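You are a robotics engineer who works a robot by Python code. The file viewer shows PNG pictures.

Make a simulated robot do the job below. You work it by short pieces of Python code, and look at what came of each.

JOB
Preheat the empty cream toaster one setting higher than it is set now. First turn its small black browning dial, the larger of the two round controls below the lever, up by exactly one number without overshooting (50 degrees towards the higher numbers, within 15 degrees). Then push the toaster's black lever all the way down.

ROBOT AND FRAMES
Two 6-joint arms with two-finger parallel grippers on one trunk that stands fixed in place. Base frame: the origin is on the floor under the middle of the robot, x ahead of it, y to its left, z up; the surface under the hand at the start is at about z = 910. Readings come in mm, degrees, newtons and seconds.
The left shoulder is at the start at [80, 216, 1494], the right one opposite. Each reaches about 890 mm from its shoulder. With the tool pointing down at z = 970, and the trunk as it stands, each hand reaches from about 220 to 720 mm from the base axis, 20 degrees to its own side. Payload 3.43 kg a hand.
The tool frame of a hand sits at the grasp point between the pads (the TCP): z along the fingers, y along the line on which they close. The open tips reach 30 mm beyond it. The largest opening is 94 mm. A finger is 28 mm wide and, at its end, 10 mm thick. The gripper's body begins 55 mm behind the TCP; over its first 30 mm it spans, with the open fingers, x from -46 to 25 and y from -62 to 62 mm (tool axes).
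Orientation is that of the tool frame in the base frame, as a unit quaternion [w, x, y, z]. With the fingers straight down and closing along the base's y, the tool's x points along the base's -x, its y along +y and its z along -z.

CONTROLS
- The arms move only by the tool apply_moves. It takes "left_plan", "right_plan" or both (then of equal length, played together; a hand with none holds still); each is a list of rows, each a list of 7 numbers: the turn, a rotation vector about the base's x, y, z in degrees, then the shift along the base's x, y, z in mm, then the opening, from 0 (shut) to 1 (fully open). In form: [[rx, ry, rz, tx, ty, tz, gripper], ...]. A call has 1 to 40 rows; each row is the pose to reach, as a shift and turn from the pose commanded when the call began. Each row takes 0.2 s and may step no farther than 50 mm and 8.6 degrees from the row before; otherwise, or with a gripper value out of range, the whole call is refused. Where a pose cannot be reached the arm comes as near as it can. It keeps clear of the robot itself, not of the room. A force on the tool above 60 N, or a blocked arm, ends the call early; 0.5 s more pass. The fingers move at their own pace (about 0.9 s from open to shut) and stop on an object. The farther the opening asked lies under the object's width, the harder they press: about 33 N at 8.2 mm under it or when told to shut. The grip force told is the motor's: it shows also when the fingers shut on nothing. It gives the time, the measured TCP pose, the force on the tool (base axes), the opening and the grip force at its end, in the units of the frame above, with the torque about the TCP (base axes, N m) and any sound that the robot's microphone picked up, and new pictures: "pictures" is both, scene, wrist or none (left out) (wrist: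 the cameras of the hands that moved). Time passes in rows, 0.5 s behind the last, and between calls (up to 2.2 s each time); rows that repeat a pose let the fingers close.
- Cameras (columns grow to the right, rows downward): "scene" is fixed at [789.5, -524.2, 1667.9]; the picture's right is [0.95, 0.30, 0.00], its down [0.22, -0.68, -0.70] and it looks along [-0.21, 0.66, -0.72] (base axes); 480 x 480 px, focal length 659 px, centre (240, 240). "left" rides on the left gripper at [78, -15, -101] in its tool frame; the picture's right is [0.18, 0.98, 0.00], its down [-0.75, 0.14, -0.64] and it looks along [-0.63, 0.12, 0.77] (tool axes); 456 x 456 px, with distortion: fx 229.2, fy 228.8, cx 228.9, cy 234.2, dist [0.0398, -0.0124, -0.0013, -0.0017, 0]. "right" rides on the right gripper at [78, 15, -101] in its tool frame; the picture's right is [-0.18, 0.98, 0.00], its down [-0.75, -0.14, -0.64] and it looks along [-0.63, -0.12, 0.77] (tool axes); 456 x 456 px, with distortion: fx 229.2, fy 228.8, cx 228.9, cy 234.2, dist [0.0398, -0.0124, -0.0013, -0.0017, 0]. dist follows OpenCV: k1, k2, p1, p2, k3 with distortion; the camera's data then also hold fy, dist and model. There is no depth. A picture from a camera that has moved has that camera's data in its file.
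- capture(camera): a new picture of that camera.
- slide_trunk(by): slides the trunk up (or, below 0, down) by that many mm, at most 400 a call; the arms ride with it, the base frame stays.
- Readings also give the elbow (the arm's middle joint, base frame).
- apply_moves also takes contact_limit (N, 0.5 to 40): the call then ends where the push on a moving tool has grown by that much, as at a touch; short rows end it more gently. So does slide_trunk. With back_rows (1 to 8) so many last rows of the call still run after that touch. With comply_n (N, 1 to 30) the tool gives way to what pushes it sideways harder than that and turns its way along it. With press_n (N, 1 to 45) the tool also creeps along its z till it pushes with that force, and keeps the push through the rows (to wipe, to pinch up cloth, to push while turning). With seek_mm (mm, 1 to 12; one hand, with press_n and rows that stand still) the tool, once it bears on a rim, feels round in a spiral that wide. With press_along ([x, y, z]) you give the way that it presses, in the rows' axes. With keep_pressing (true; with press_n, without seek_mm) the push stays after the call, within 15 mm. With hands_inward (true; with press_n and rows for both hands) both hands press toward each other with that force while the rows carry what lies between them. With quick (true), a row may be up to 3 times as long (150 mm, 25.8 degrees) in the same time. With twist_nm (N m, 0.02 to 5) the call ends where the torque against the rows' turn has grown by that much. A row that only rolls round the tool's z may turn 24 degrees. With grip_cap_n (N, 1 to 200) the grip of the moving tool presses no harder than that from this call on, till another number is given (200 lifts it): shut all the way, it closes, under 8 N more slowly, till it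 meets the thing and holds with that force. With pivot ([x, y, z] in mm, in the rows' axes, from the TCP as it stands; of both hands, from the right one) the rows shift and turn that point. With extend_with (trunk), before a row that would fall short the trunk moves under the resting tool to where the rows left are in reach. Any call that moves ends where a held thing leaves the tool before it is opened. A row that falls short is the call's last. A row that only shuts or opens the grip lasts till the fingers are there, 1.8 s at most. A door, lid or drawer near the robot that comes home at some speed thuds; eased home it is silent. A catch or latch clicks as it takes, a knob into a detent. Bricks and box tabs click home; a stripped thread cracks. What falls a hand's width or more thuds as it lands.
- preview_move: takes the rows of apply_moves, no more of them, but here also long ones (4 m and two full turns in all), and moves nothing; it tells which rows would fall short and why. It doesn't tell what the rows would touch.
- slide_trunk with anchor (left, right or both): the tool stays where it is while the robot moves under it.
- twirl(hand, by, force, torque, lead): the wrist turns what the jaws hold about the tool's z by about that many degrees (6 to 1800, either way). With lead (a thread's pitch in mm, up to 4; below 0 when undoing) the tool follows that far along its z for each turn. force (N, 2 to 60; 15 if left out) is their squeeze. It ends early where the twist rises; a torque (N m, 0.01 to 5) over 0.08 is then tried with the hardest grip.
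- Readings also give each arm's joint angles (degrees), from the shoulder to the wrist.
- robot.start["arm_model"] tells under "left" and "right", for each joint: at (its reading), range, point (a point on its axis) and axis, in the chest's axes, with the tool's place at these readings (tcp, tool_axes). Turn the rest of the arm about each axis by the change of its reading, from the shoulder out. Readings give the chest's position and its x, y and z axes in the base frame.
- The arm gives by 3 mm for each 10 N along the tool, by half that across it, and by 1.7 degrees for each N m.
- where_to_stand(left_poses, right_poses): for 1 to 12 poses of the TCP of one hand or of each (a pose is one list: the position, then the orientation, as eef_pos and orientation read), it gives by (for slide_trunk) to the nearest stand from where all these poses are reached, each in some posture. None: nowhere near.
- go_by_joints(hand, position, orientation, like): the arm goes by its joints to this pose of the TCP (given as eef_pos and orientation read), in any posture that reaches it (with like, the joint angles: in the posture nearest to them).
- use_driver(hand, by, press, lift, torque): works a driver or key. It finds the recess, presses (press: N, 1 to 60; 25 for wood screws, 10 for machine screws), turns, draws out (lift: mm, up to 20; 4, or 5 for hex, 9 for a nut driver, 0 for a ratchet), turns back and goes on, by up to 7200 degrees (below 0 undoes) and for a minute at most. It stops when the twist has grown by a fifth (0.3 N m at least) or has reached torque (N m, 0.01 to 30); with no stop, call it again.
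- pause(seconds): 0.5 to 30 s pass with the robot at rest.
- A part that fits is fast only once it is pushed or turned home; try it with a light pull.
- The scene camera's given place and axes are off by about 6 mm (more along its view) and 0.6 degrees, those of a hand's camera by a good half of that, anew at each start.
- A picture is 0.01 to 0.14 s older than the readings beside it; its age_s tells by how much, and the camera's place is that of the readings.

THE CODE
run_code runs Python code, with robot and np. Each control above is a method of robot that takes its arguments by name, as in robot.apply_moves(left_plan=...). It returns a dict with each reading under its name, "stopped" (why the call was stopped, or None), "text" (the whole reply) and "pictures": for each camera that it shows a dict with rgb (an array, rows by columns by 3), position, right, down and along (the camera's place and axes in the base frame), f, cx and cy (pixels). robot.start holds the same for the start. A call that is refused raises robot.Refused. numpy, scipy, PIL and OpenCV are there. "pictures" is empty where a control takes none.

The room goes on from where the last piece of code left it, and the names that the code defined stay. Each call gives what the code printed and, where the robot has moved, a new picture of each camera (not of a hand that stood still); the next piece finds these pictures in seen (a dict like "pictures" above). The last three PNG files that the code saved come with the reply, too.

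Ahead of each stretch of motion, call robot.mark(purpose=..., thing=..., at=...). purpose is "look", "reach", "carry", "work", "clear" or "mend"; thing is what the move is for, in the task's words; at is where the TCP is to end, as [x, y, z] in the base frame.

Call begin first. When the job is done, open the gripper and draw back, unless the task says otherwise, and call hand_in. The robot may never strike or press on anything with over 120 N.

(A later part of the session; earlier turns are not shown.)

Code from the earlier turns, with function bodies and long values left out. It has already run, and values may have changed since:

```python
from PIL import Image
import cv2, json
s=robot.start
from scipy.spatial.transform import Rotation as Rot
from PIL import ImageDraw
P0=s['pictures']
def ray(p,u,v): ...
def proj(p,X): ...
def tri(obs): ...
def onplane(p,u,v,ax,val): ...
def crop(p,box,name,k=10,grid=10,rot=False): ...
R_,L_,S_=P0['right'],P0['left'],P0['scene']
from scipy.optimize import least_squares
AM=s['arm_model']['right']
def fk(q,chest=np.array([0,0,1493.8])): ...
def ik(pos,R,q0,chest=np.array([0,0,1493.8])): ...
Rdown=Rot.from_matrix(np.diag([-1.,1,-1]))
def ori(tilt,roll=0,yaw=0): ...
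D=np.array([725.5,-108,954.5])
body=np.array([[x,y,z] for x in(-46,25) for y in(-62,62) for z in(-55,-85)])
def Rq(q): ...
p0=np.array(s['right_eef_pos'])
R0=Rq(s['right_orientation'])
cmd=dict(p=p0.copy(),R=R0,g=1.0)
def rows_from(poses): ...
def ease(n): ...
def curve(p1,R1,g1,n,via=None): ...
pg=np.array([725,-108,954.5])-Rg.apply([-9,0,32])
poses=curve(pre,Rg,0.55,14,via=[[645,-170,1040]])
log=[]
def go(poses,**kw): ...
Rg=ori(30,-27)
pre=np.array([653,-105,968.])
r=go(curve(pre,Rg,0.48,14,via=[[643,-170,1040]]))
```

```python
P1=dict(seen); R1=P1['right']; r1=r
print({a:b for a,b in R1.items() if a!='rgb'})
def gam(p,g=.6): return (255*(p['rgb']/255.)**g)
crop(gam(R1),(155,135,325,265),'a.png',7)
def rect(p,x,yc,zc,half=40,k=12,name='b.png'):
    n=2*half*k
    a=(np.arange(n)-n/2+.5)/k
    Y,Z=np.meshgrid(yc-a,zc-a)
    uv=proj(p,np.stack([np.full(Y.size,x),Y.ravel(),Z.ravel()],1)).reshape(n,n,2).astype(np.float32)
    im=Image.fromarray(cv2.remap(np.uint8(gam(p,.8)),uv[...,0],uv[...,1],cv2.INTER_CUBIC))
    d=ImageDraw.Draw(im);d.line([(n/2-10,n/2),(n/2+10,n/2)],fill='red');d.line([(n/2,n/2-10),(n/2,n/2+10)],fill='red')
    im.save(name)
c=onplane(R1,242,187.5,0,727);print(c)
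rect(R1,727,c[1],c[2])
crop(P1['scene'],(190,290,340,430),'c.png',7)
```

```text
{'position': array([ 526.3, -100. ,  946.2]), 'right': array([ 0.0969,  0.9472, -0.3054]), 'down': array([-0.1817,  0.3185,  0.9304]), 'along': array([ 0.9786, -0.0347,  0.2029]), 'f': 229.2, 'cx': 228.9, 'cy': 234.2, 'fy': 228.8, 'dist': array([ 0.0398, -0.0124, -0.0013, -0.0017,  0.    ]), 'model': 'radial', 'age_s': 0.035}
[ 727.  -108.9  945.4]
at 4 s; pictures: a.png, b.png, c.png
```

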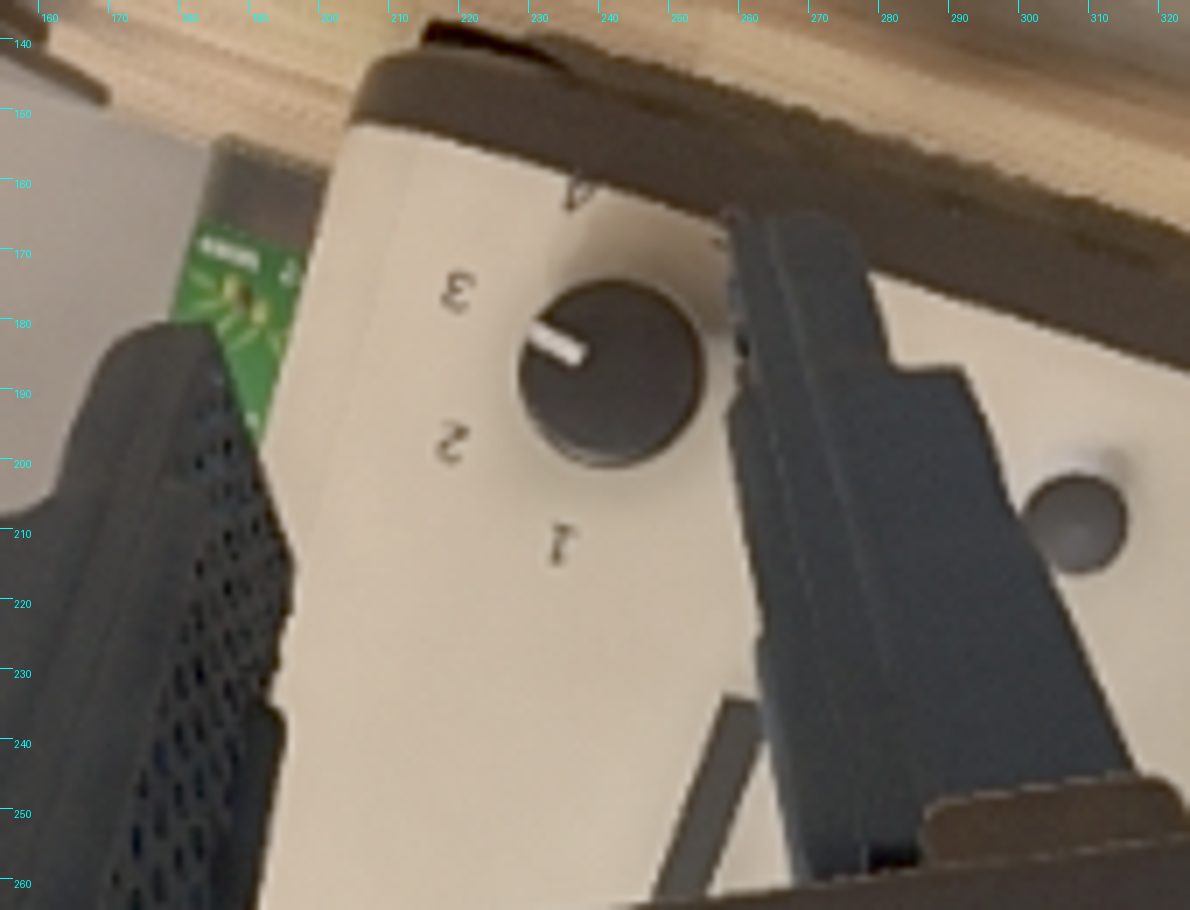

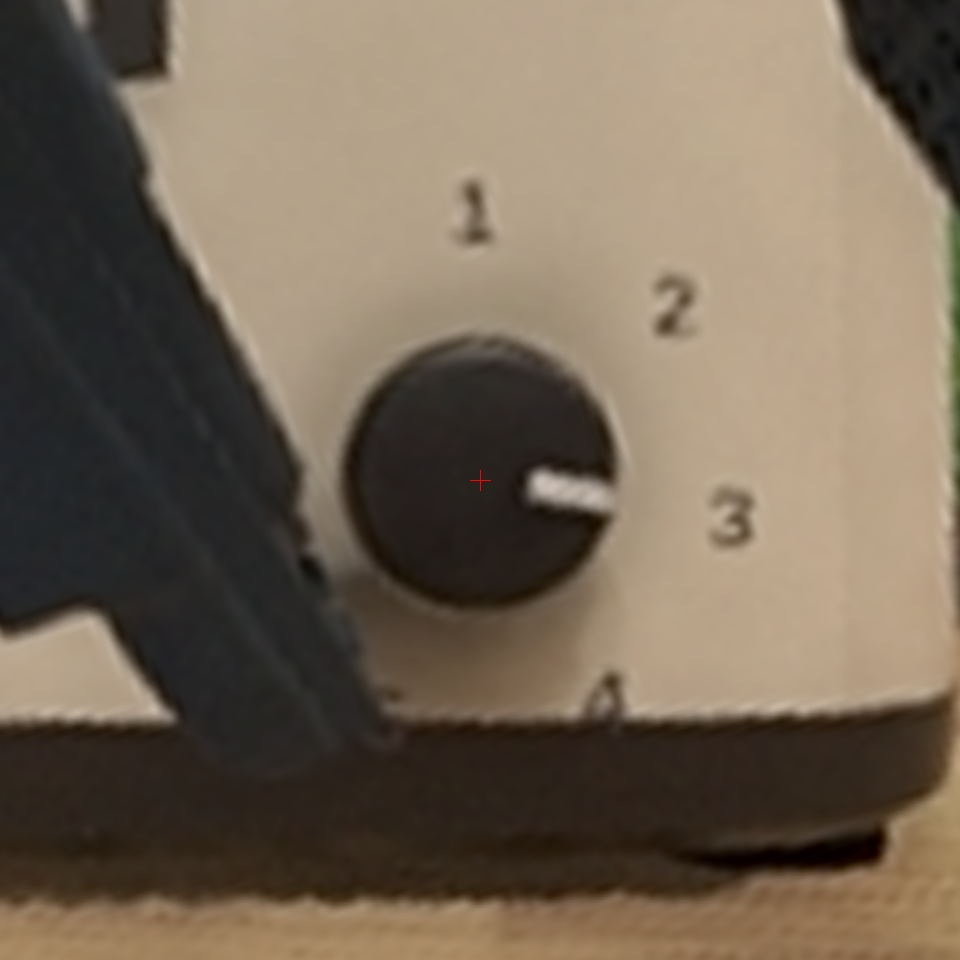

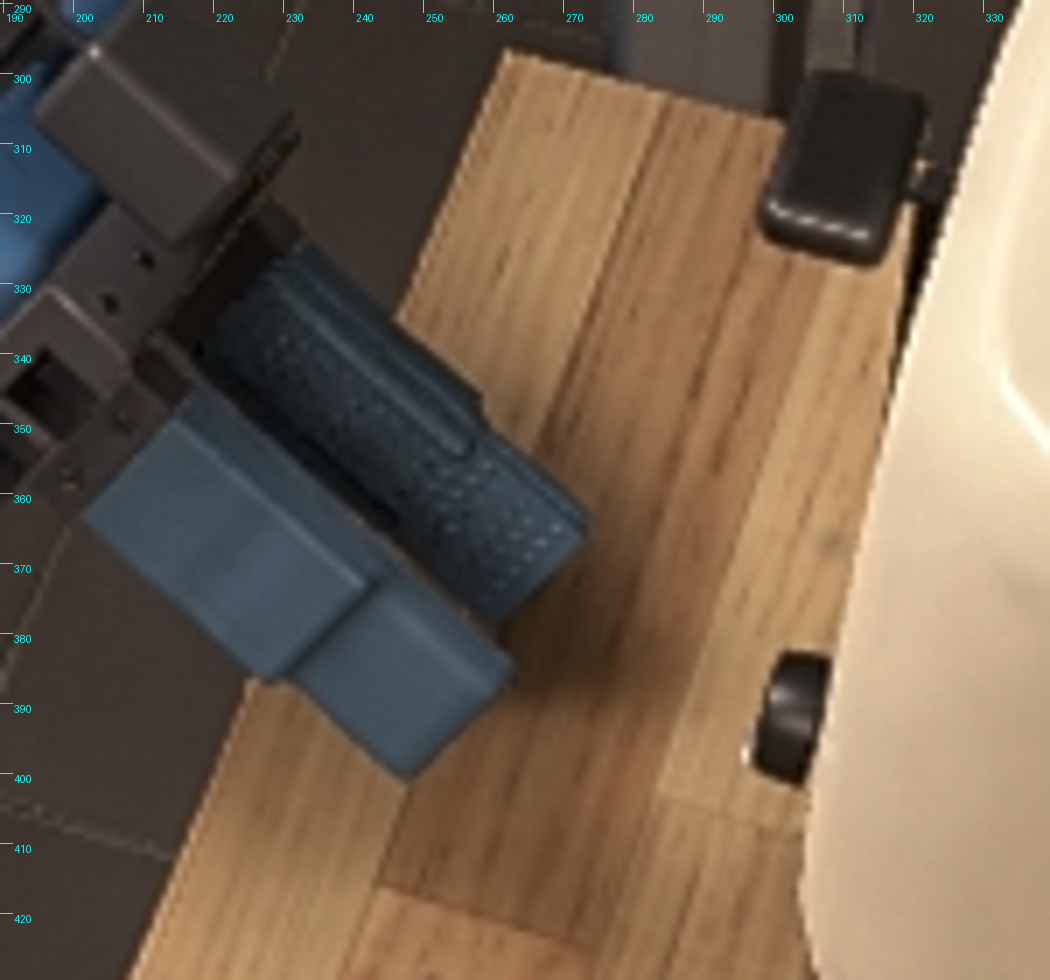

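```python
k=456/1200
views={'R0':(R_,'R',s),'L0':(L_,'L',s),'S0':(S_,'S',s),'R1':(R1,'R',r1),'S1':(P1['scene'],'S',r1)}
obs={'ptr':{'R0':(311,135.5),'L0':(84.7,135.7),'R1':(234.2,183.5),'S0':(296,396.8)},
'n1':{'R0':(321.3,149.3),'L0':(84.5,151.5),'R1':(234.8,212.3)},
'n2':{'R0':(305.7,149.7),'L0':(73.3,146.3),'R1':(219,197.7)},
'n3':{'R0':(298.5,145.5),'R1':(219.7,176.3)},
'slotb':{'R0':(350.5,148.3),'L0':(105.7,160),'R1':(261.3,234.6)},
'btn':{'R0':(364.5,133.3),'L0':(138.3,153.3),'R1':(308.3,209.3)},
'dial':{'R0':(316.7,139.7),'L0':(91.7,141.8),'R1':(241.9,187.9),'S0':(303.3,392)},
'knot':{'R0':(709*k-.5,263*k-.5),'L0':(137*k-.5,221*k-.5),'S0':(250.4,432.5),'R1':(175,99)},
'corner':{'L0':(572*k-.5,194*k-.5),'S1':(262,296.7)},
'lever':{'R0':(393,169),'L0':(66,183.5),'S0':(310,311.5)},
'slott':{'R0':(387,187.5),'L0':(71.5,199.7)},
'spot':{'R0':(353.7,116.5),'L0':(145.3,137),'S0':(308,367)}}
# finger corners: view, hand, sx, sy, extra thickness, uv
fobs=[('R0','right',1,1,0,(301.5,159)),('R0','right',-1,1,0,(301,200)),('R0','right',1,-1,0,(145.5,186.5)),('R0','right',-1,-1,0,(162,219)),
('R1','right',1,1,0,(258.5,164.3)),('R1','right',1,-1,0,(184.7,180.7)),('R1','right',-1,-1,0,(196.5,215.5)),
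('S1','right',-1,1,0,(273.3,365.5)),('S1','right',-1,-1,0,(263,384)),('S1','right',1,-1,8,(247.7,401.3)),
('S0','right',-1,-1,8,(230,432)),('S0','right',1,-1,8,(201.5,424)),
('L0','left',1,-1,0,(381*k-.5,421*k-.5)),('L0','left',-1,-1,0,(387*k-.5,528*k-.5)),('L0','left',1,1,0,(799*k-.5,495*k-.5)),('L0','left',-1,1,0,(757*k-.5,582*k-.5))]
def adj(p,d):
    B=np.array([p['right'],p['down'],p['along']]).T
    B2=B@Rot.from_rotvec(d[3:],degrees=True).as_matrix()
    q=dict(p);q.update(position=p['position']+B@d[:3],right=B2[:,0],down=B2[:,1],along=B2[:,2]);return q
def bundle():
    names=list(obs)
    x0=np.r_[np.zeros(18),13,30,np.concatenate([tri([(views[v][0],*uv) for v,uv in obs[n].items()])[0] for n in names])]
    def f(x):
        dd={'R':x[:6],'L':x[6:12],'S':x[12:18]}
        V={v:adj(p,dd[c]) for v,(p,c,_) in views.items()}
        res=[]
        for i,n in enumerate(names):
            for v,uv in obs[n].items(): res+=list((proj(V[v],x[20+3*i:23+3*i])[0]-uv)/.7)
        for v,h,sx,sy,t,uv in fobs:
            rr=views[v][2]
            X=np.array(rr[h+'_eef_pos'])+Rq(rr[h+'_orientation']).apply([sx*x[18],sy*(rr[h+'_gripper_width']/2+t),x[19]])
            res+=list((proj(V[v],X)[0]-uv)/(1.5 if v[0]=='S' else .8))
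        res+=list(x[:18]/np.array([2.5]*3+[.3]*3+[2.5]*3+[.3]*3+[5,5,9]+[.5]*3))+[(x[18]-13)/1.5,(x[19]-30)/.7]
        return np.array(res)
    o=least_squares(f,x0,loss='soft_l1');x=o.x
    sd=np.sqrt(np.diag(np.linalg.inv(o.jac.T@o.jac)))
    print('cam',x[:20].round(2),'rms',np.sqrt((o.fun**2).mean()).round(2),np.abs(o.fun).max().round(1))
    pts={n:x[20+3*i:23+3*i] for i,n in enumerate(names)}
    for i,n in enumerate(names): print(n,pts[n].round(1),sd[20+3*i:23+3*i].round(1))
    return x,pts
X,pts=bundle()
```

```text
cam [ 2.43  2.81  5.37 -0.11  0.13 -0.19  4.11  1.16  5.98 -0.54 -0.16 -0.04
  3.59  2.46  2.49 -0.91 -0.84 -0.49 13.34 29.64] rms 0.83 5.0
ptr [ 724.1 -112.6  947.6] [1.  0.6 0.6]
n1 [ 735.2 -105.   971.1] [0.9 0.6 0.7]
n2 [ 735.1 -122.1  963.2] [1.  0.6 0.7]
n3 [ 735.1 -127.2  945.6] [1.2 0.6 0.7]
slotb [735.6 -75.5 982.6] [0.9 0.6 0.8]
btn [734.3 -45.6 948.6] [1.  0.6 0.7]
dial [ 730.5 -105.2  948.9] [0.9 0.5 0.7]
knot [ 680.3 -158.5  912.1] [1.  0.5 0.6]
corner [628.9  47.5 911.7] [1.4 1.  2.6]
lever [ 722.4  -74.9 1069.4] [0.7 0.6 0.9]
slott [ 741.1  -75.  1068.6] [0.9 0.6 1. ]
spot [723.5 -45.4 911.6] [1.2 0.8 1.7]
at 4 s; pictures: none, as the robot has not moved
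```

```python
fall=list(fobs)
dd={'R':X[:6],'L':X[6:12],'S':X[12:18]}
for v,h,sx,sy,t,uv in fobs:
    rr=views[v][2]
    Xp=np.array(rr[h+'_eef_pos'])+Rq(rr[h+'_orientation']).apply([sx*X[18],sy*(rr[h+'_gripper_width']/2+t),X[19]])
    print(v,sx,sy,(proj(adj(views[v][0],dd[views[v][1]]),Xp)[0]-uv).round(1),(proj(views[v][0],Xp)[0]-uv).round(1))
print('--- scene fingers only'); fobs=[o for o in fall if o[0][0]=='S']; bundle()
print('--- hand fingers only'); fobs=[o for o in fall if o[0][0]!='S']; bundle()
fobs=fall
```

```text
R0 1 1 [0.4 0.2] [1.9 8. ]
R0 -1 1 [-0.1 -1.1] [1.4 4.5]
R0 1 -1 [ 1.6 -1. ] [8.8 5.9]
R0 -1 -1 [0.8 0.7] [6.9 5.7]
R1 1 1 [-1.7  4. ] [ 1.4 11.5]
R1 1 -1 [-0.5 -0. ] [5.5 7.1]
R1 -1 -1 [-0.2  0.5] [4.7 5.6]
S1 -1 1 [-1.5  1.4] [-7.1 13.5]
S1 -1 -1 [-0.4  0.6] [-5.7 13. ]
S1 1 -1 [-0.4 -0. ] [-5.6 12.6]
S0 -1 -1 [0.3 0.2] [-3.5 13.8]
S0 1 -1 [ 0.  -0.7] [-3.9 13.1]
L0 1 -1 [ 0.3 -0.2] [10.7  7.4]
L0 -1 -1 [ 0.4 -0.6] [9.3 4.7]
L0 1 1 [-0.5 -0.2] [2.1 5.6]
L0 -1 1 [0.1 0.9] [3.1 5. ]
--- scene fingers only
cam [ 3.900e-01  3.480e+00  2.700e+00 -1.600e-01 -8.000e-02 -1.000e-02
  1.260e+00  3.620e+00  2.410e+00 -3.200e-01  9.000e-02  1.200e-01
  5.620e+00 -1.300e-01  9.800e-01 -1.130e+00 -1.050e+00 -4.700e-01
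  1.338e+01  3.001e+01] rms 0.54 2.3
ptr [ 723.7 -114.8  948.6] [1.  1.3 1.2]
n1 [ 734.8 -107.3  972.4] [1.  1.3 1.3]
n2 [ 734.7 -124.6  964.4] [1.1 1.3 1.3]
n3 [ 734.7 -129.7  946.6] [1.3 1.3 1.2]
slotb [735.3 -77.6 984.3] [1.  1.3 1.4]
btn [734.  -47.4 949.9] [1.1 1.3 1.3]
dial [ 730.1 -107.4  950.1] [1.  1.3 1.2]
knot [ 679.5 -161.1  912.4] [1.1 1.3 1.2]
corner [627.9  46.2 910.8] [1.7 1.9 3.1]
lever [ 722.   -77.2 1071.6] [1.  1.4 1.4]
slott [ 740.7  -77.3 1070.8] [1.1 1.4 1.5]
spot [723.2 -47.5 912.3] [1.2 1.5 1.9]
--- hand fingers only
cam [ 2.37  2.82  5.36 -0.17  0.15 -0.14  4.05  1.12  5.79 -0.62 -0.14 -0.04
  2.47  4.1   0.64 -0.76 -0.75 -0.56 13.3  29.4 ] rms 0.85 4.9
ptr [ 724.5 -112.4  947.8] [1.1 0.6 0.7]
n1 [ 735.6 -104.9  971.3] [1.  0.6 0.8]
n2 [ 735.5 -122.   963.4] [1.1 0.6 0.8]
n3 [ 735.5 -127.1  945.8] [1.3 0.6 0.7]
slotb [736.  -75.3 982.9] [1.  0.6 0.9]
btn [734.7 -45.4 948.9] [1.2 0.6 0.8]
dial [ 730.9 -105.1  949.1] [1.1 0.6 0.7]
knot [ 680.7 -158.4  912.1] [1.2 0.6 0.6]
corner [629.2  47.7 912.7] [1.5 1.  3.1]
lever [ 722.6  -74.9 1069.6] [0.8 0.6 1. ]
slott [ 741.3  -74.9 1068.9] [0.9 0.6 1.1]
spot [724.  -45.2 912. ] [1.3 0.8 1.8]
at 4 s; pictures: none, as the robot has not moved
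```

```python
def sync(r): cmd.update(p=np.array(r['right_eef_pos'],float),R=Rq(r['right_orientation']))
sync(r)
AX=np.array([730,-106,949.3])
Rg=ori(30,-26)
pg=np.array([700.3,AX[1],AX[2]])+Rot.from_euler('x',-26,degrees=True).apply([0,0,6.3])
print(pg)
pa=cmd['p'].copy();Ra=cmd['R'];poses=[]
for t in [.1,.21,.32,.43,.54,.64,.73,.81,.87,.92,.955,.98,1.]:
    w=min(1,t/.73);w=1-(1-w)**2
    p=pa+(pg-pa)*np.array([t,w,w])
    poses.append((p,Rot.from_rotvec((Rg*Ra.inv()).as_rotvec()*w)*Ra,.48+(.37-.48)*w))
robot.mark(purpose='reach',thing='browning dial',at=pg.round(1).tolist())
r=go(poses,contact_limit=4)
c=robot.capture(camera='right')['pictures']['right'];crop(gam(c),(155,125,325,265),'a.png',7)
c2=robot.capture(camera='scene')['pictures']['scene'];crop(c2,(230,330,340,440),'c.png',9)
```

```text
[ 700.3        -103.23826178  954.96240249]
None
time_s: 6.6
left_eef_pos: [663.0, 65.9, 1170.8]
left_orientation: [-0.001, 0.001, 1.0, 0.0]
left_wrist_force: [0.4, 0.2, 0.0]
left_ft_torque: [0.02, 0.03, 0.03]
left_gripper_width: 93.7
left_finger_force: 0.1
left_joint angles: [-14.4, 48.7, 0.0, 65.0, 0.0, -113.7, 14.4]
left_elbow: [369.4, 144.4, 1284.0]
right_eef_pos: [699.8, -102.1, 953.5]
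right_orientation: [0.486, -0.116, 0.844, -0.195]
right_wrist_force: [-0.5, -0.4, 0.4]
right_ft_torque: [0.02, 0.04, 0.0]
right_gripper_width: 34.9
right_finger_force: 0.1
right_joint angles: [-19.6, 23.2, 0.0, 49.6, -66.9, -32.5, 50.3]
right_elbow: [247.5, -157.9, 1174.1]
right joints allow a turn about the tool's z of: [120.0, -220.0]
trunk travel left (down, up): [-825.0, 15.0]
chest position: [-0.1, -0.3, 1493.8]
chest axes: [[1.0, 0.0, -0.0003], [0.0, 1.0, 0.0], [0.0003, 0.0, 1.0]]
at 7 s; pictures: scene, right, a.png, c.png
```

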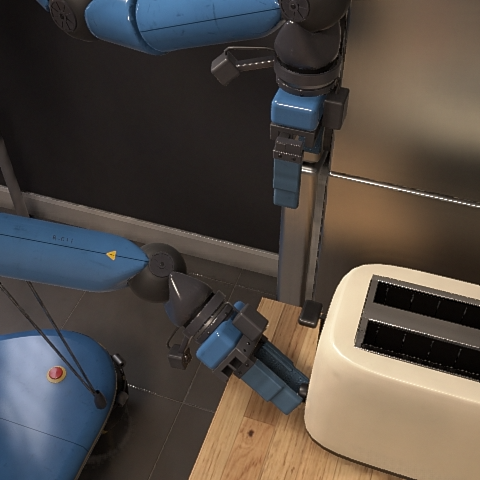

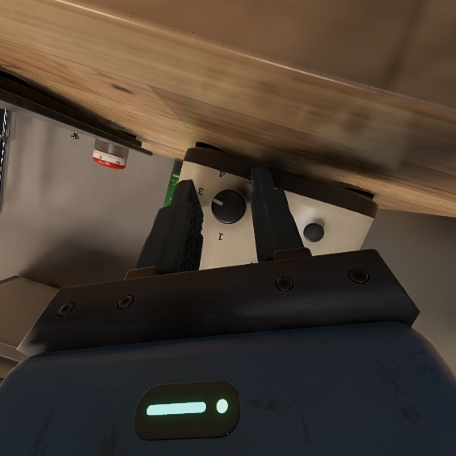

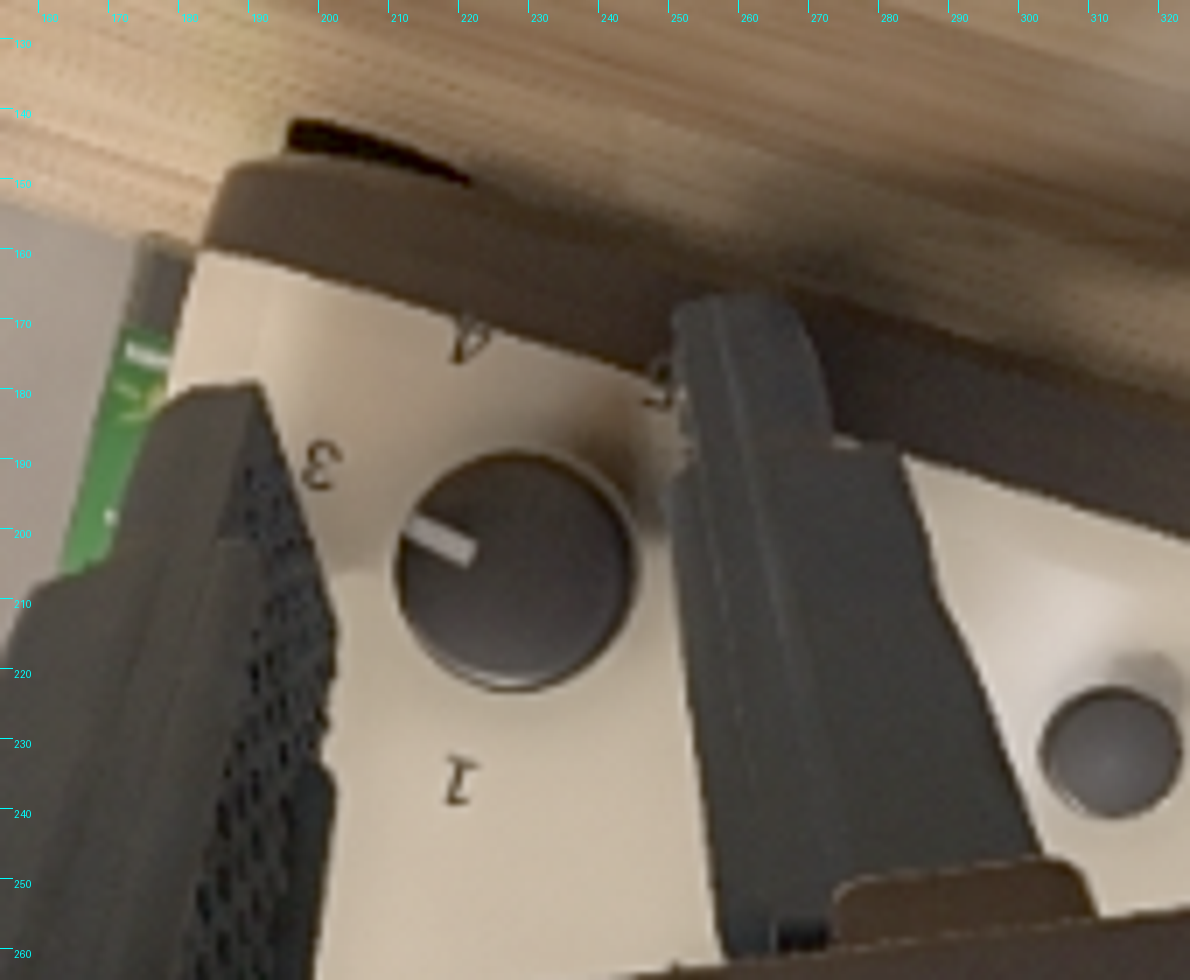

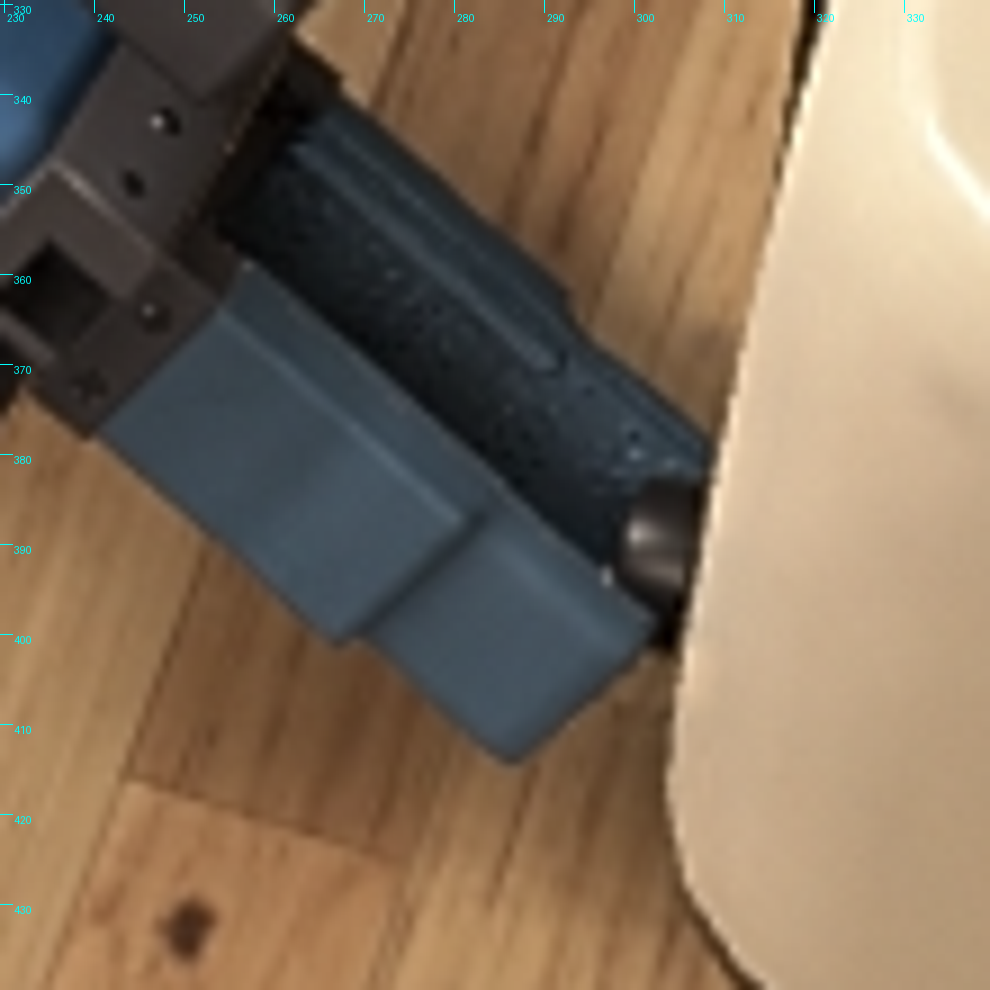

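```python
r2=r;R2=c;S2=c2
views['R2']=(R2,'R',r2);views['S2']=(S2,'S',r2)
obs['ptr']['R2']=(217.3,201.7);obs['n1']['R2']=(220.2,236);obs['n3']['R2']=(200.2,191);obs['btn']['R2']=(313.2,232);obs['dial']['R2']=(228.1,206.1)
fobs=[o for o in fall if o[5]!=(258.5,164.3)]+[('R2','right',1,1,0,(250.5,168)),('R2','right',1,-1,0,(191.3,179.3)),('R2','right',-1,-1,0,(202.5,214.5)),('S2','right',-1,-1,0,(303,399)),('S2','right',1,-1,8,(286.5,415))]
X,pts=bundle()
Rt=Rq(r['right_orientation']);pt=np.array(r['right_eef_pos'])
print('dial in tool',Rt.inv().apply(pts['dial']-pt))
for sy in(1,-1): print('corner',pt+Rt.apply([-13.3,sy*11,29.7]))
print('tool y',Rt.apply([0,1,0]))
```

```text
cam [ 2.320e+00  2.410e+00  5.240e+00 -1.600e-01  2.200e-01 -1.400e-01
  3.740e+00  1.360e+00  6.000e+00 -4.900e-01 -2.000e-02  0.000e+00
  3.480e+00  2.390e+00  1.770e+00 -8.900e-01 -8.500e-01 -5.700e-01
  1.328e+01  2.949e+01] rms 0.74 2.4
ptr [ 724.2 -111.9  947.2] [0.9 0.5 0.5]
n1 [ 735.4 -104.4  970.3] [0.9 0.6 0.6]
n2 [ 735.1 -121.8  962.9] [0.9 0.6 0.7]
n3 [ 735.6 -126.2  944.8] [1.2 0.7 0.6]
slotb [735.7 -75.1 982.4] [0.9 0.7 0.8]
btn [734.4 -45.3 948. ] [1.  0.6 0.6]
dial [ 730.6 -104.5  948.3] [0.9 0.5 0.5]
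knot [ 680.3 -158.2  911.7] [0.9 0.5 0.6]
corner [628.7  48.  911.8] [1.4 1.  2.6]
lever [ 722.2  -74.5 1069.4] [0.7 0.6 0.9]
slott [ 741.   -74.5 1068.6] [0.9 0.6 1. ]
spot [723.4 -44.8 911.5] [1.1 0.8 1.7]
dial in tool [-10.45316406  -0.07184777  29.51015976]
corner [732.09861942 -93.53473955 945.53661522]
corner [ 732.23651363 -113.269605    955.25855284]
tool y [-0.00626792  0.89703934 -0.44190626]
at 7 s; pictures: none, as the robot has not moved
```

```python
sync(r)
AX=pts['dial'].copy()
p=cmd['p']+[1.3,0,0]
robot.mark(purpose='reach',thing='browning dial',at=p.round(1).tolist())
r=go([(p,cmd['R'],.32),(p,cmd['R'],0)],grip_cap_n=16)
def look(name='b.png'):
    c=robot.capture(camera='right')['pictures']['right'];ca=adj(c,X[:6])
    rect(ca,724.5,AX[1],AX[2],name=name);return c,ca
c3,c3a=look()
```

```text
None
time_s: 7.8
left_eef_pos: [663.1, 66.0, 1170.7]
left_orientation: [-0.001, 0.001, 1.0, 0.0]
left_wrist_force: [0.0, 0.6, -0.9]
left_ft_torque: [0.01, 0.0, 0.04]
left_gripper_width: 93.7
left_finger_force: 0.0
left_joint angles: [-14.4, 48.7, 0.0, 65.0, 0.0, -113.7, 14.4]
left_elbow: [369.4, 144.4, 1284.0]
right_eef_pos: [701.2, -102.8, 953.2]
right_orientation: [0.487, -0.116, 0.844, -0.194]
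right_wrist_force: [2.0, 0.4, 1.5]
right_ft_torque: [-0.05, -0.01, 0.02]
right_gripper_width: 23.2
right_finger_force: 16.5
right_joint angles: [-19.5, 23.5, 0.0, 49.1, -67.2, -32.3, 50.6]
right_elbow: [247.1, -155.2, 1175.8]
right joints allow a turn about the tool's z of: [120.0, -220.0]
trunk travel left (down, up): [-825.0, 15.0]
chest position: [-0.0, -0.2, 1493.8]
chest axes: [[1.0, 0.0001, -0.0004], [-0.0001, 1.0, -0.0001], [0.0004, 0.0001, 1.0]]
at 8 s; pictures: scene, right, b.png
```

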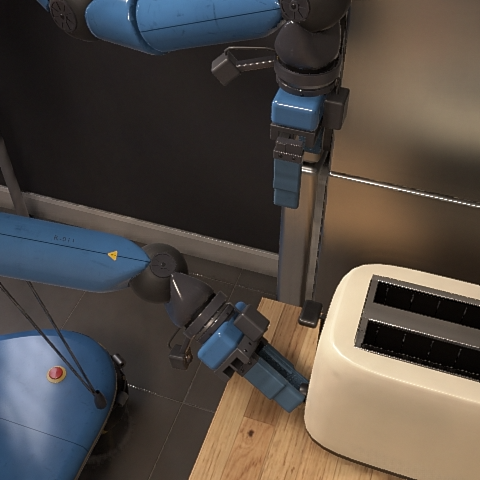

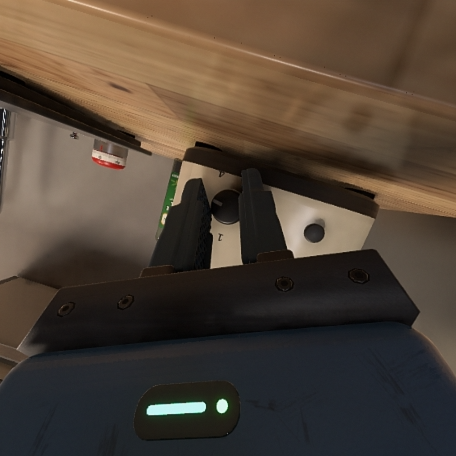

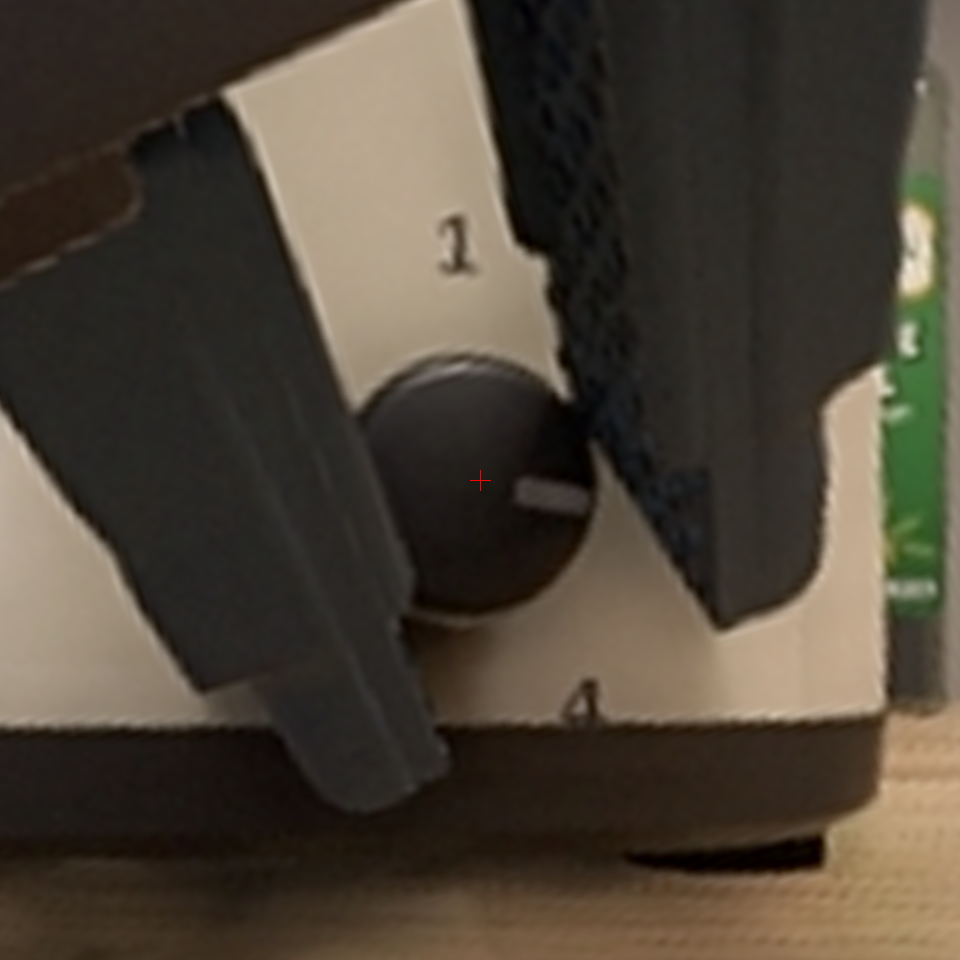

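```python
sync(r)
piv=(np.array([730,-104.5,948.2])-cmd['p'])
rows=[[49.5*t,0,0,0,0,0,0] for t in ease(14)]
end=cmd['p']+piv-Rot.from_euler('x',49.5,degrees=True).apply(piv)
robot.mark(purpose='work',thing='browning dial',at=end.round(1).tolist())
r=robot.apply_moves(right_plan=rows,pivot=piv.tolist(),contact_limit=15)
print(r['stopped'],r['text'])
c4,c4a=look()
```

```text
None time_s: 11.0
left_eef_pos: [662.9, 65.8, 1170.7]
left_orientation: [-0.001, 0.001, 1.0, 0.0]
left_wrist_force: [-0.1, 0.3, -0.4]
left_ft_torque: [0.01, 0.03, 0.02]
left_gripper_width: 93.7
left_finger_force: 0.0
left_joint angles: [-14.3, 48.7, 0.0, 64.9, 0.0, -113.7, 14.3]
left_elbow: [369.4, 144.4, 1284.0]
right_eef_pos: [700.9, -107.0, 952.5]
right_orientation: [0.491, 0.099, 0.847, 0.178]
right_wrist_force: [-0.1, -1.8, 0.6]
right_ft_torque: [0.02, -0.05, -0.01]
right_gripper_width: 23.2
right_finger_force: 16.4
right_joint angles: [-8.6, 18.5, 0.0, 57.0, 18.4, -13.2, 6.4]
right_elbow: [227.8, -196.0, 1159.8]
right joints allow a turn about the tool's z of: [160.0, -180.0]
trunk travel left (down, up): [-825.0, 15.0]
chest position: [-0.4, -0.8, 1493.8]
chest axes: [[1.0, 0.0, -0.0001], [0.0, 1.0, 0.0004], [0.0001, -0.0004, 1.0]]
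heard: click
at 11 s; pictures: scene, right, b.png
```

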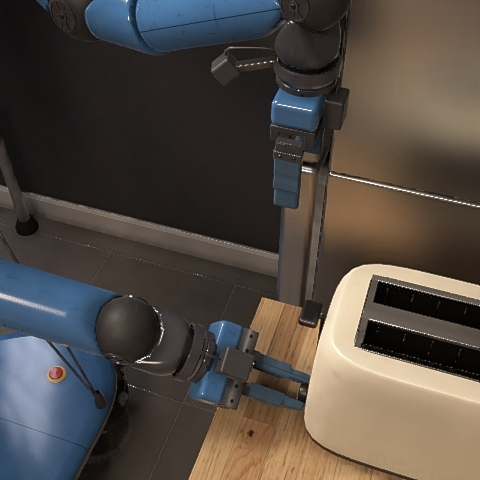

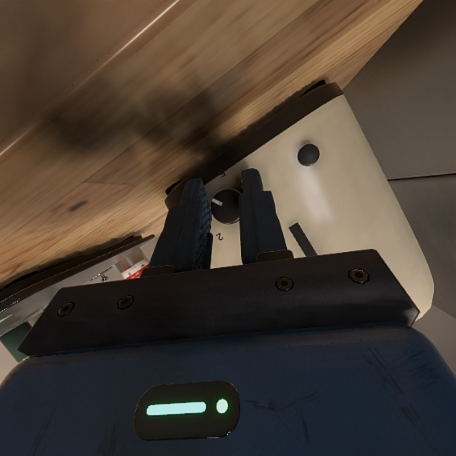

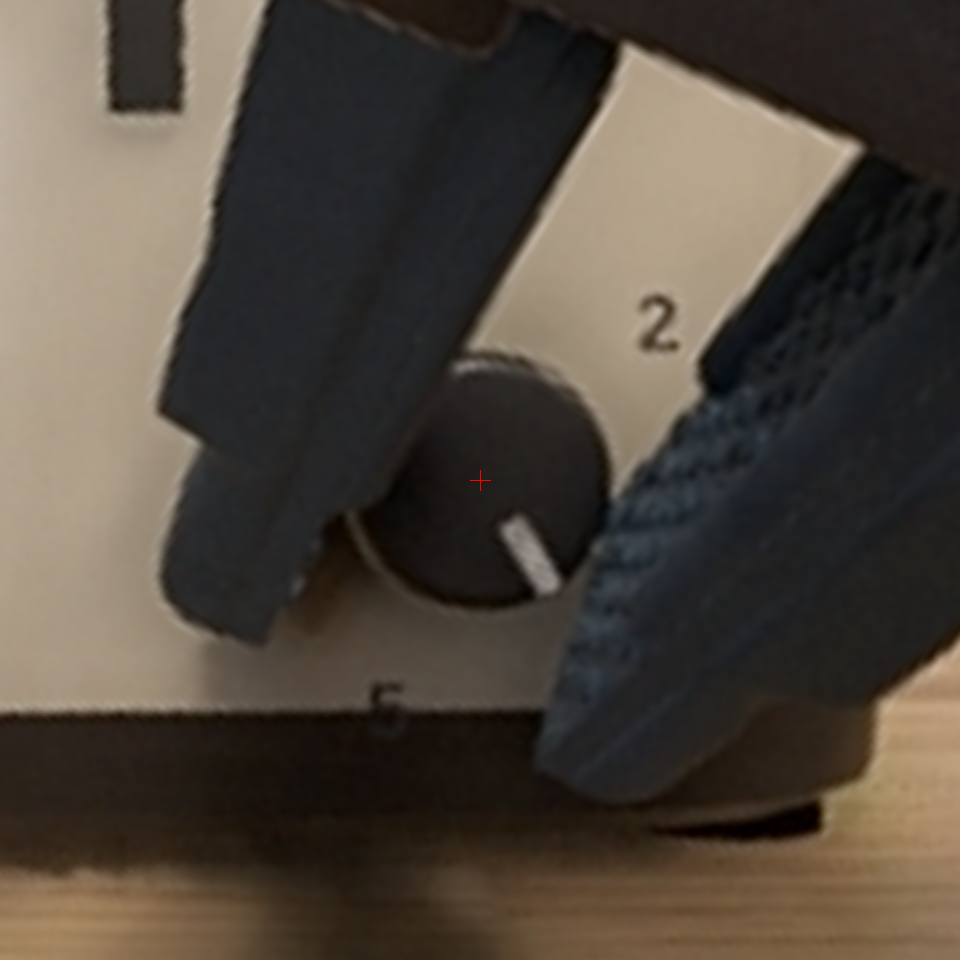

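```python
Ra0=adj(R_,X[:6]);Sa=adj(S_,X[12:18])
for uv in [(375,164),(414,157),(410,177),(371,182)]: print(onplane(Ra0,*uv,2,1069))
for uv in [(305,299.5),(322,303),(315,324),(298.5,319.5)]: print(onplane(Sa,*uv,2,1069))
sync(r);cmd['g']=.25
Rl=ori(26,0,0)
low=Rl.apply([13.3,0,29.6]);up=Rl.apply([-13.3,0,29.6]);print(low,up)
pl=np.array([720.3,-74.5,1069.5+9])-low
pa=cmd['p'].copy();Ra=cmd['R']
poses=[(pa,Ra,.38)]
ctrl=[pa,pa+[-45,0,8],np.array([655,-85,1050.]),np.array([650,-74.5,1125.]),pl]
n=14
for t in ease(n):
    q=list(ctrl)
    while len(q)>1: q=[a*(1-t)+b*t for a,b in zip(q,q[1:])]
    w=np.clip((t-.1)/.7,0,1);w=3*w*w-2*w**3
    poses.append((q[0],Rot.from_rotvec((Rl*Ra.inv()).as_rotvec()*w)*Ra,.38*(1-np.clip((t-.25)/.4,0,1))))
q=np.array(r['right_joint angles'],float)
for p,R,g in poses+[(pl-[0,0,z],Rl,0) for z in(30,60,90)]:
    q,e=ik(p,R,q)
    print(p.round(),'up',(p+R.apply([-13.3,0,29.6])).round(),'low',(p+R.apply([13.3,0,29.6])).round(),round(g,2),q.round())
print(robot.preview_move(right_plan=rows_from(poses+[(pl-[0,0,z],Rl,0) for z in(30,60,90)]))['text'])
```

```text
[ 715.1  -90.6 1069. ]
[ 714.8  -60.  1069. ]
[ 733.8  -57.3 1069. ]
[ 732.5  -90.2 1069. ]
[ 712.1  -59.2 1069. ]
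[ 731.8  -57.9 1069. ]
[ 731.4  -88.9 1069. ]
[ 712.5  -88.7 1069. ]
[ 20.77396752   0.         -24.92974676] [32.43464002  0.         -1.02182513]
[ 701. -107.  952.] up [ 733. -106.  950.] low [720. -96. 928.] 0.38 [ -9.  19.   0.  57.  19. -13.   6.]
[ 694. -107.  955.] up [ 726. -105.  952.] low [713. -96. 931.] 0.38 [ -9.  17.   0.  59.  17. -14.   8.]
[ 685. -106.  960.] up [ 718. -104.  957.] low [705. -95. 936.] 0.38 [ -9.  15.   0.  63.  14. -16.  11.]
[ 677. -104.  970.] up [ 710. -102.  967.] low [697. -94. 945.] 0.38 [-10.  13.   0.  68.  10. -18.  15.]
[ 670. -101.  983.] up [ 703. -100.  981.] low [690. -92. 959.] 0.38 [-11.  11.   0.  73.   3. -21.  20.]
[ 665.  -97. 1001.] up [697. -96. 999.] low [684. -89. 977.] 0.31 [-12.  10.   0.  78.  -4. -25.  25.]
[ 661.  -93. 1022.] up [ 694.  -92. 1020.] low [681. -87. 997.] 0.23 [-14.   9.   0.  83. -11. -30.  28.]
[ 660.  -89. 1044.] up [ 692.  -88. 1042.] low [ 680.  -84. 1019.] 0.14 [-16.   9.   0.  87. -17. -34.  29.]
[ 660.  -84. 1064.] up [ 693.  -84. 1063.] low [ 681.  -82. 1039.] 0.06 [-17.  10.   0.  90. -21. -38.  29.]
[ 663.  -81. 1082.] up [ 695.  -81. 1081.] low [ 684.  -80. 1057.] 0.0 [-18.  10.   0.  91. -23. -41.  28.]
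[ 668.  -78. 1095.] up [ 700.  -78. 1094.] low [ 689.  -78. 1070.] 0.0 [-19.  12.   0.  92. -25. -44.  27.]
[ 675.  -76. 1103.] up [ 707.  -76. 1102.] low [ 695.  -76. 1078.] 0.0 [-19.  13.   0.  92. -24. -44.  26.]
[ 683.  -75. 1107.] up [ 715.  -75. 1106.] low [ 704.  -75. 1082.] 0.0 [-19.  14.   0.  90. -24. -44.  26.]
[ 692.  -75. 1106.] up [ 724.  -75. 1105.] low [ 712.  -75. 1081.] 0.0 [-18.  16.   0.  88. -24. -44.  26.]
[ 700.  -74. 1103.] up [ 732.  -74. 1102.] low [ 720.  -74. 1078.] 0.0 [-18.  17.   0.  86. -24. -43.  26.]
[ 700.  -74. 1073.] up [ 732.  -74. 1072.] low [ 720.  -74. 1048.] 0 [-18.  16.   0.  81. -27. -38.  30.]
[ 700.  -74. 1043.] up [ 732.  -74. 1042.] low [ 720.  -74. 1019.] 0 [-18.  17.   0.  76. -30. -33.  34.]
[ 700.  -74. 1013.] up [ 732.  -74. 1012.] low [720. -74. 989.] 0 [-18.  17.   0.  69. -36. -28.  40.]
every row is in reach
at 11 s; pictures: scene
```

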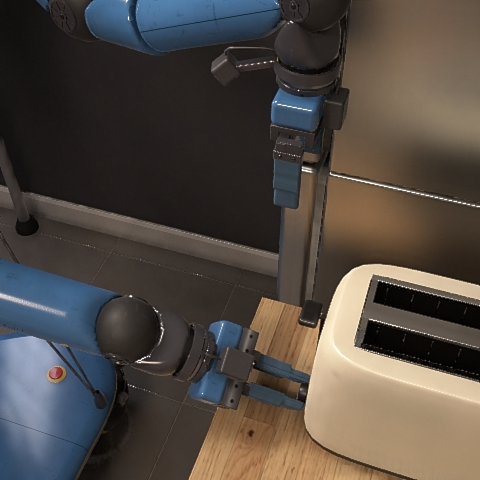

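```python
robot.mark(purpose='clear',thing='browning dial',at=pa.round(1).tolist())
r=robot.apply_moves(right_plan=[[0,0,0,0,0,0,.38]]);print(r['right_gripper_width'],r['stopped'],r.get('heard'))
c5,c5a=look()
if r['right_gripper_width']>30:
    robot.mark(purpose='reach',thing="toaster's lever",at=pl.round(1).tolist())
    r=go(poses[1:])
    c6=robot.capture(camera='right')['pictures']['right'];crop(gam(c6),(110,10,350,260),'a.png',4,0,rot=True)
    c2=robot.capture(camera='scene')['pictures']['scene'];crop(c2,(230,240,370,380),'c.png',7)
```

```text
36.4 None None
None
time_s: 15.2
left_eef_pos: [663.2, 66.0, 1170.4]
left_orientation: [-0.001, 0.001, 1.0, 0.0]
left_wrist_force: [-0.6, 0.0, 0.2]
left_ft_torque: [0.0, 0.01, 0.02]
left_gripper_width: 93.7
left_finger_force: 0.0
left_joint angles: [-14.3, 48.7, 0.0, 64.9, 0.0, -113.7, 14.3]
left_elbow: [369.4, 144.4, 1284.0]
right_eef_pos: [700.1, -74.4, 1104.3]
right_orientation: [0.529, 0.001, 0.849, 0.001]
right_wrist_force: [-0.5, -1.0, -0.2]
right_ft_torque: [0.03, 0.0, 0.01]
right_gripper_width: 0.2
right_finger_force: 4.1
right_joint angles: [-18.0, 16.9, 0.0, 86.4, -24.0, -43.1, 26.3]
right_elbow: [213.4, -171.9, 1157.0]
right joints allow a turn about the tool's z of: [140.0, -200.0]
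trunk travel left (down, up): [-825.0, 15.0]
chest position: [-0.0, -0.3, 1493.8]
chest axes: [[1.0, 0.0, -0.0004], [0.0, 1.0, 0.0], [0.0004, 0.0, 1.0]]
at 15 s; pictures: scene, right, b.png, a.png, c.png
```

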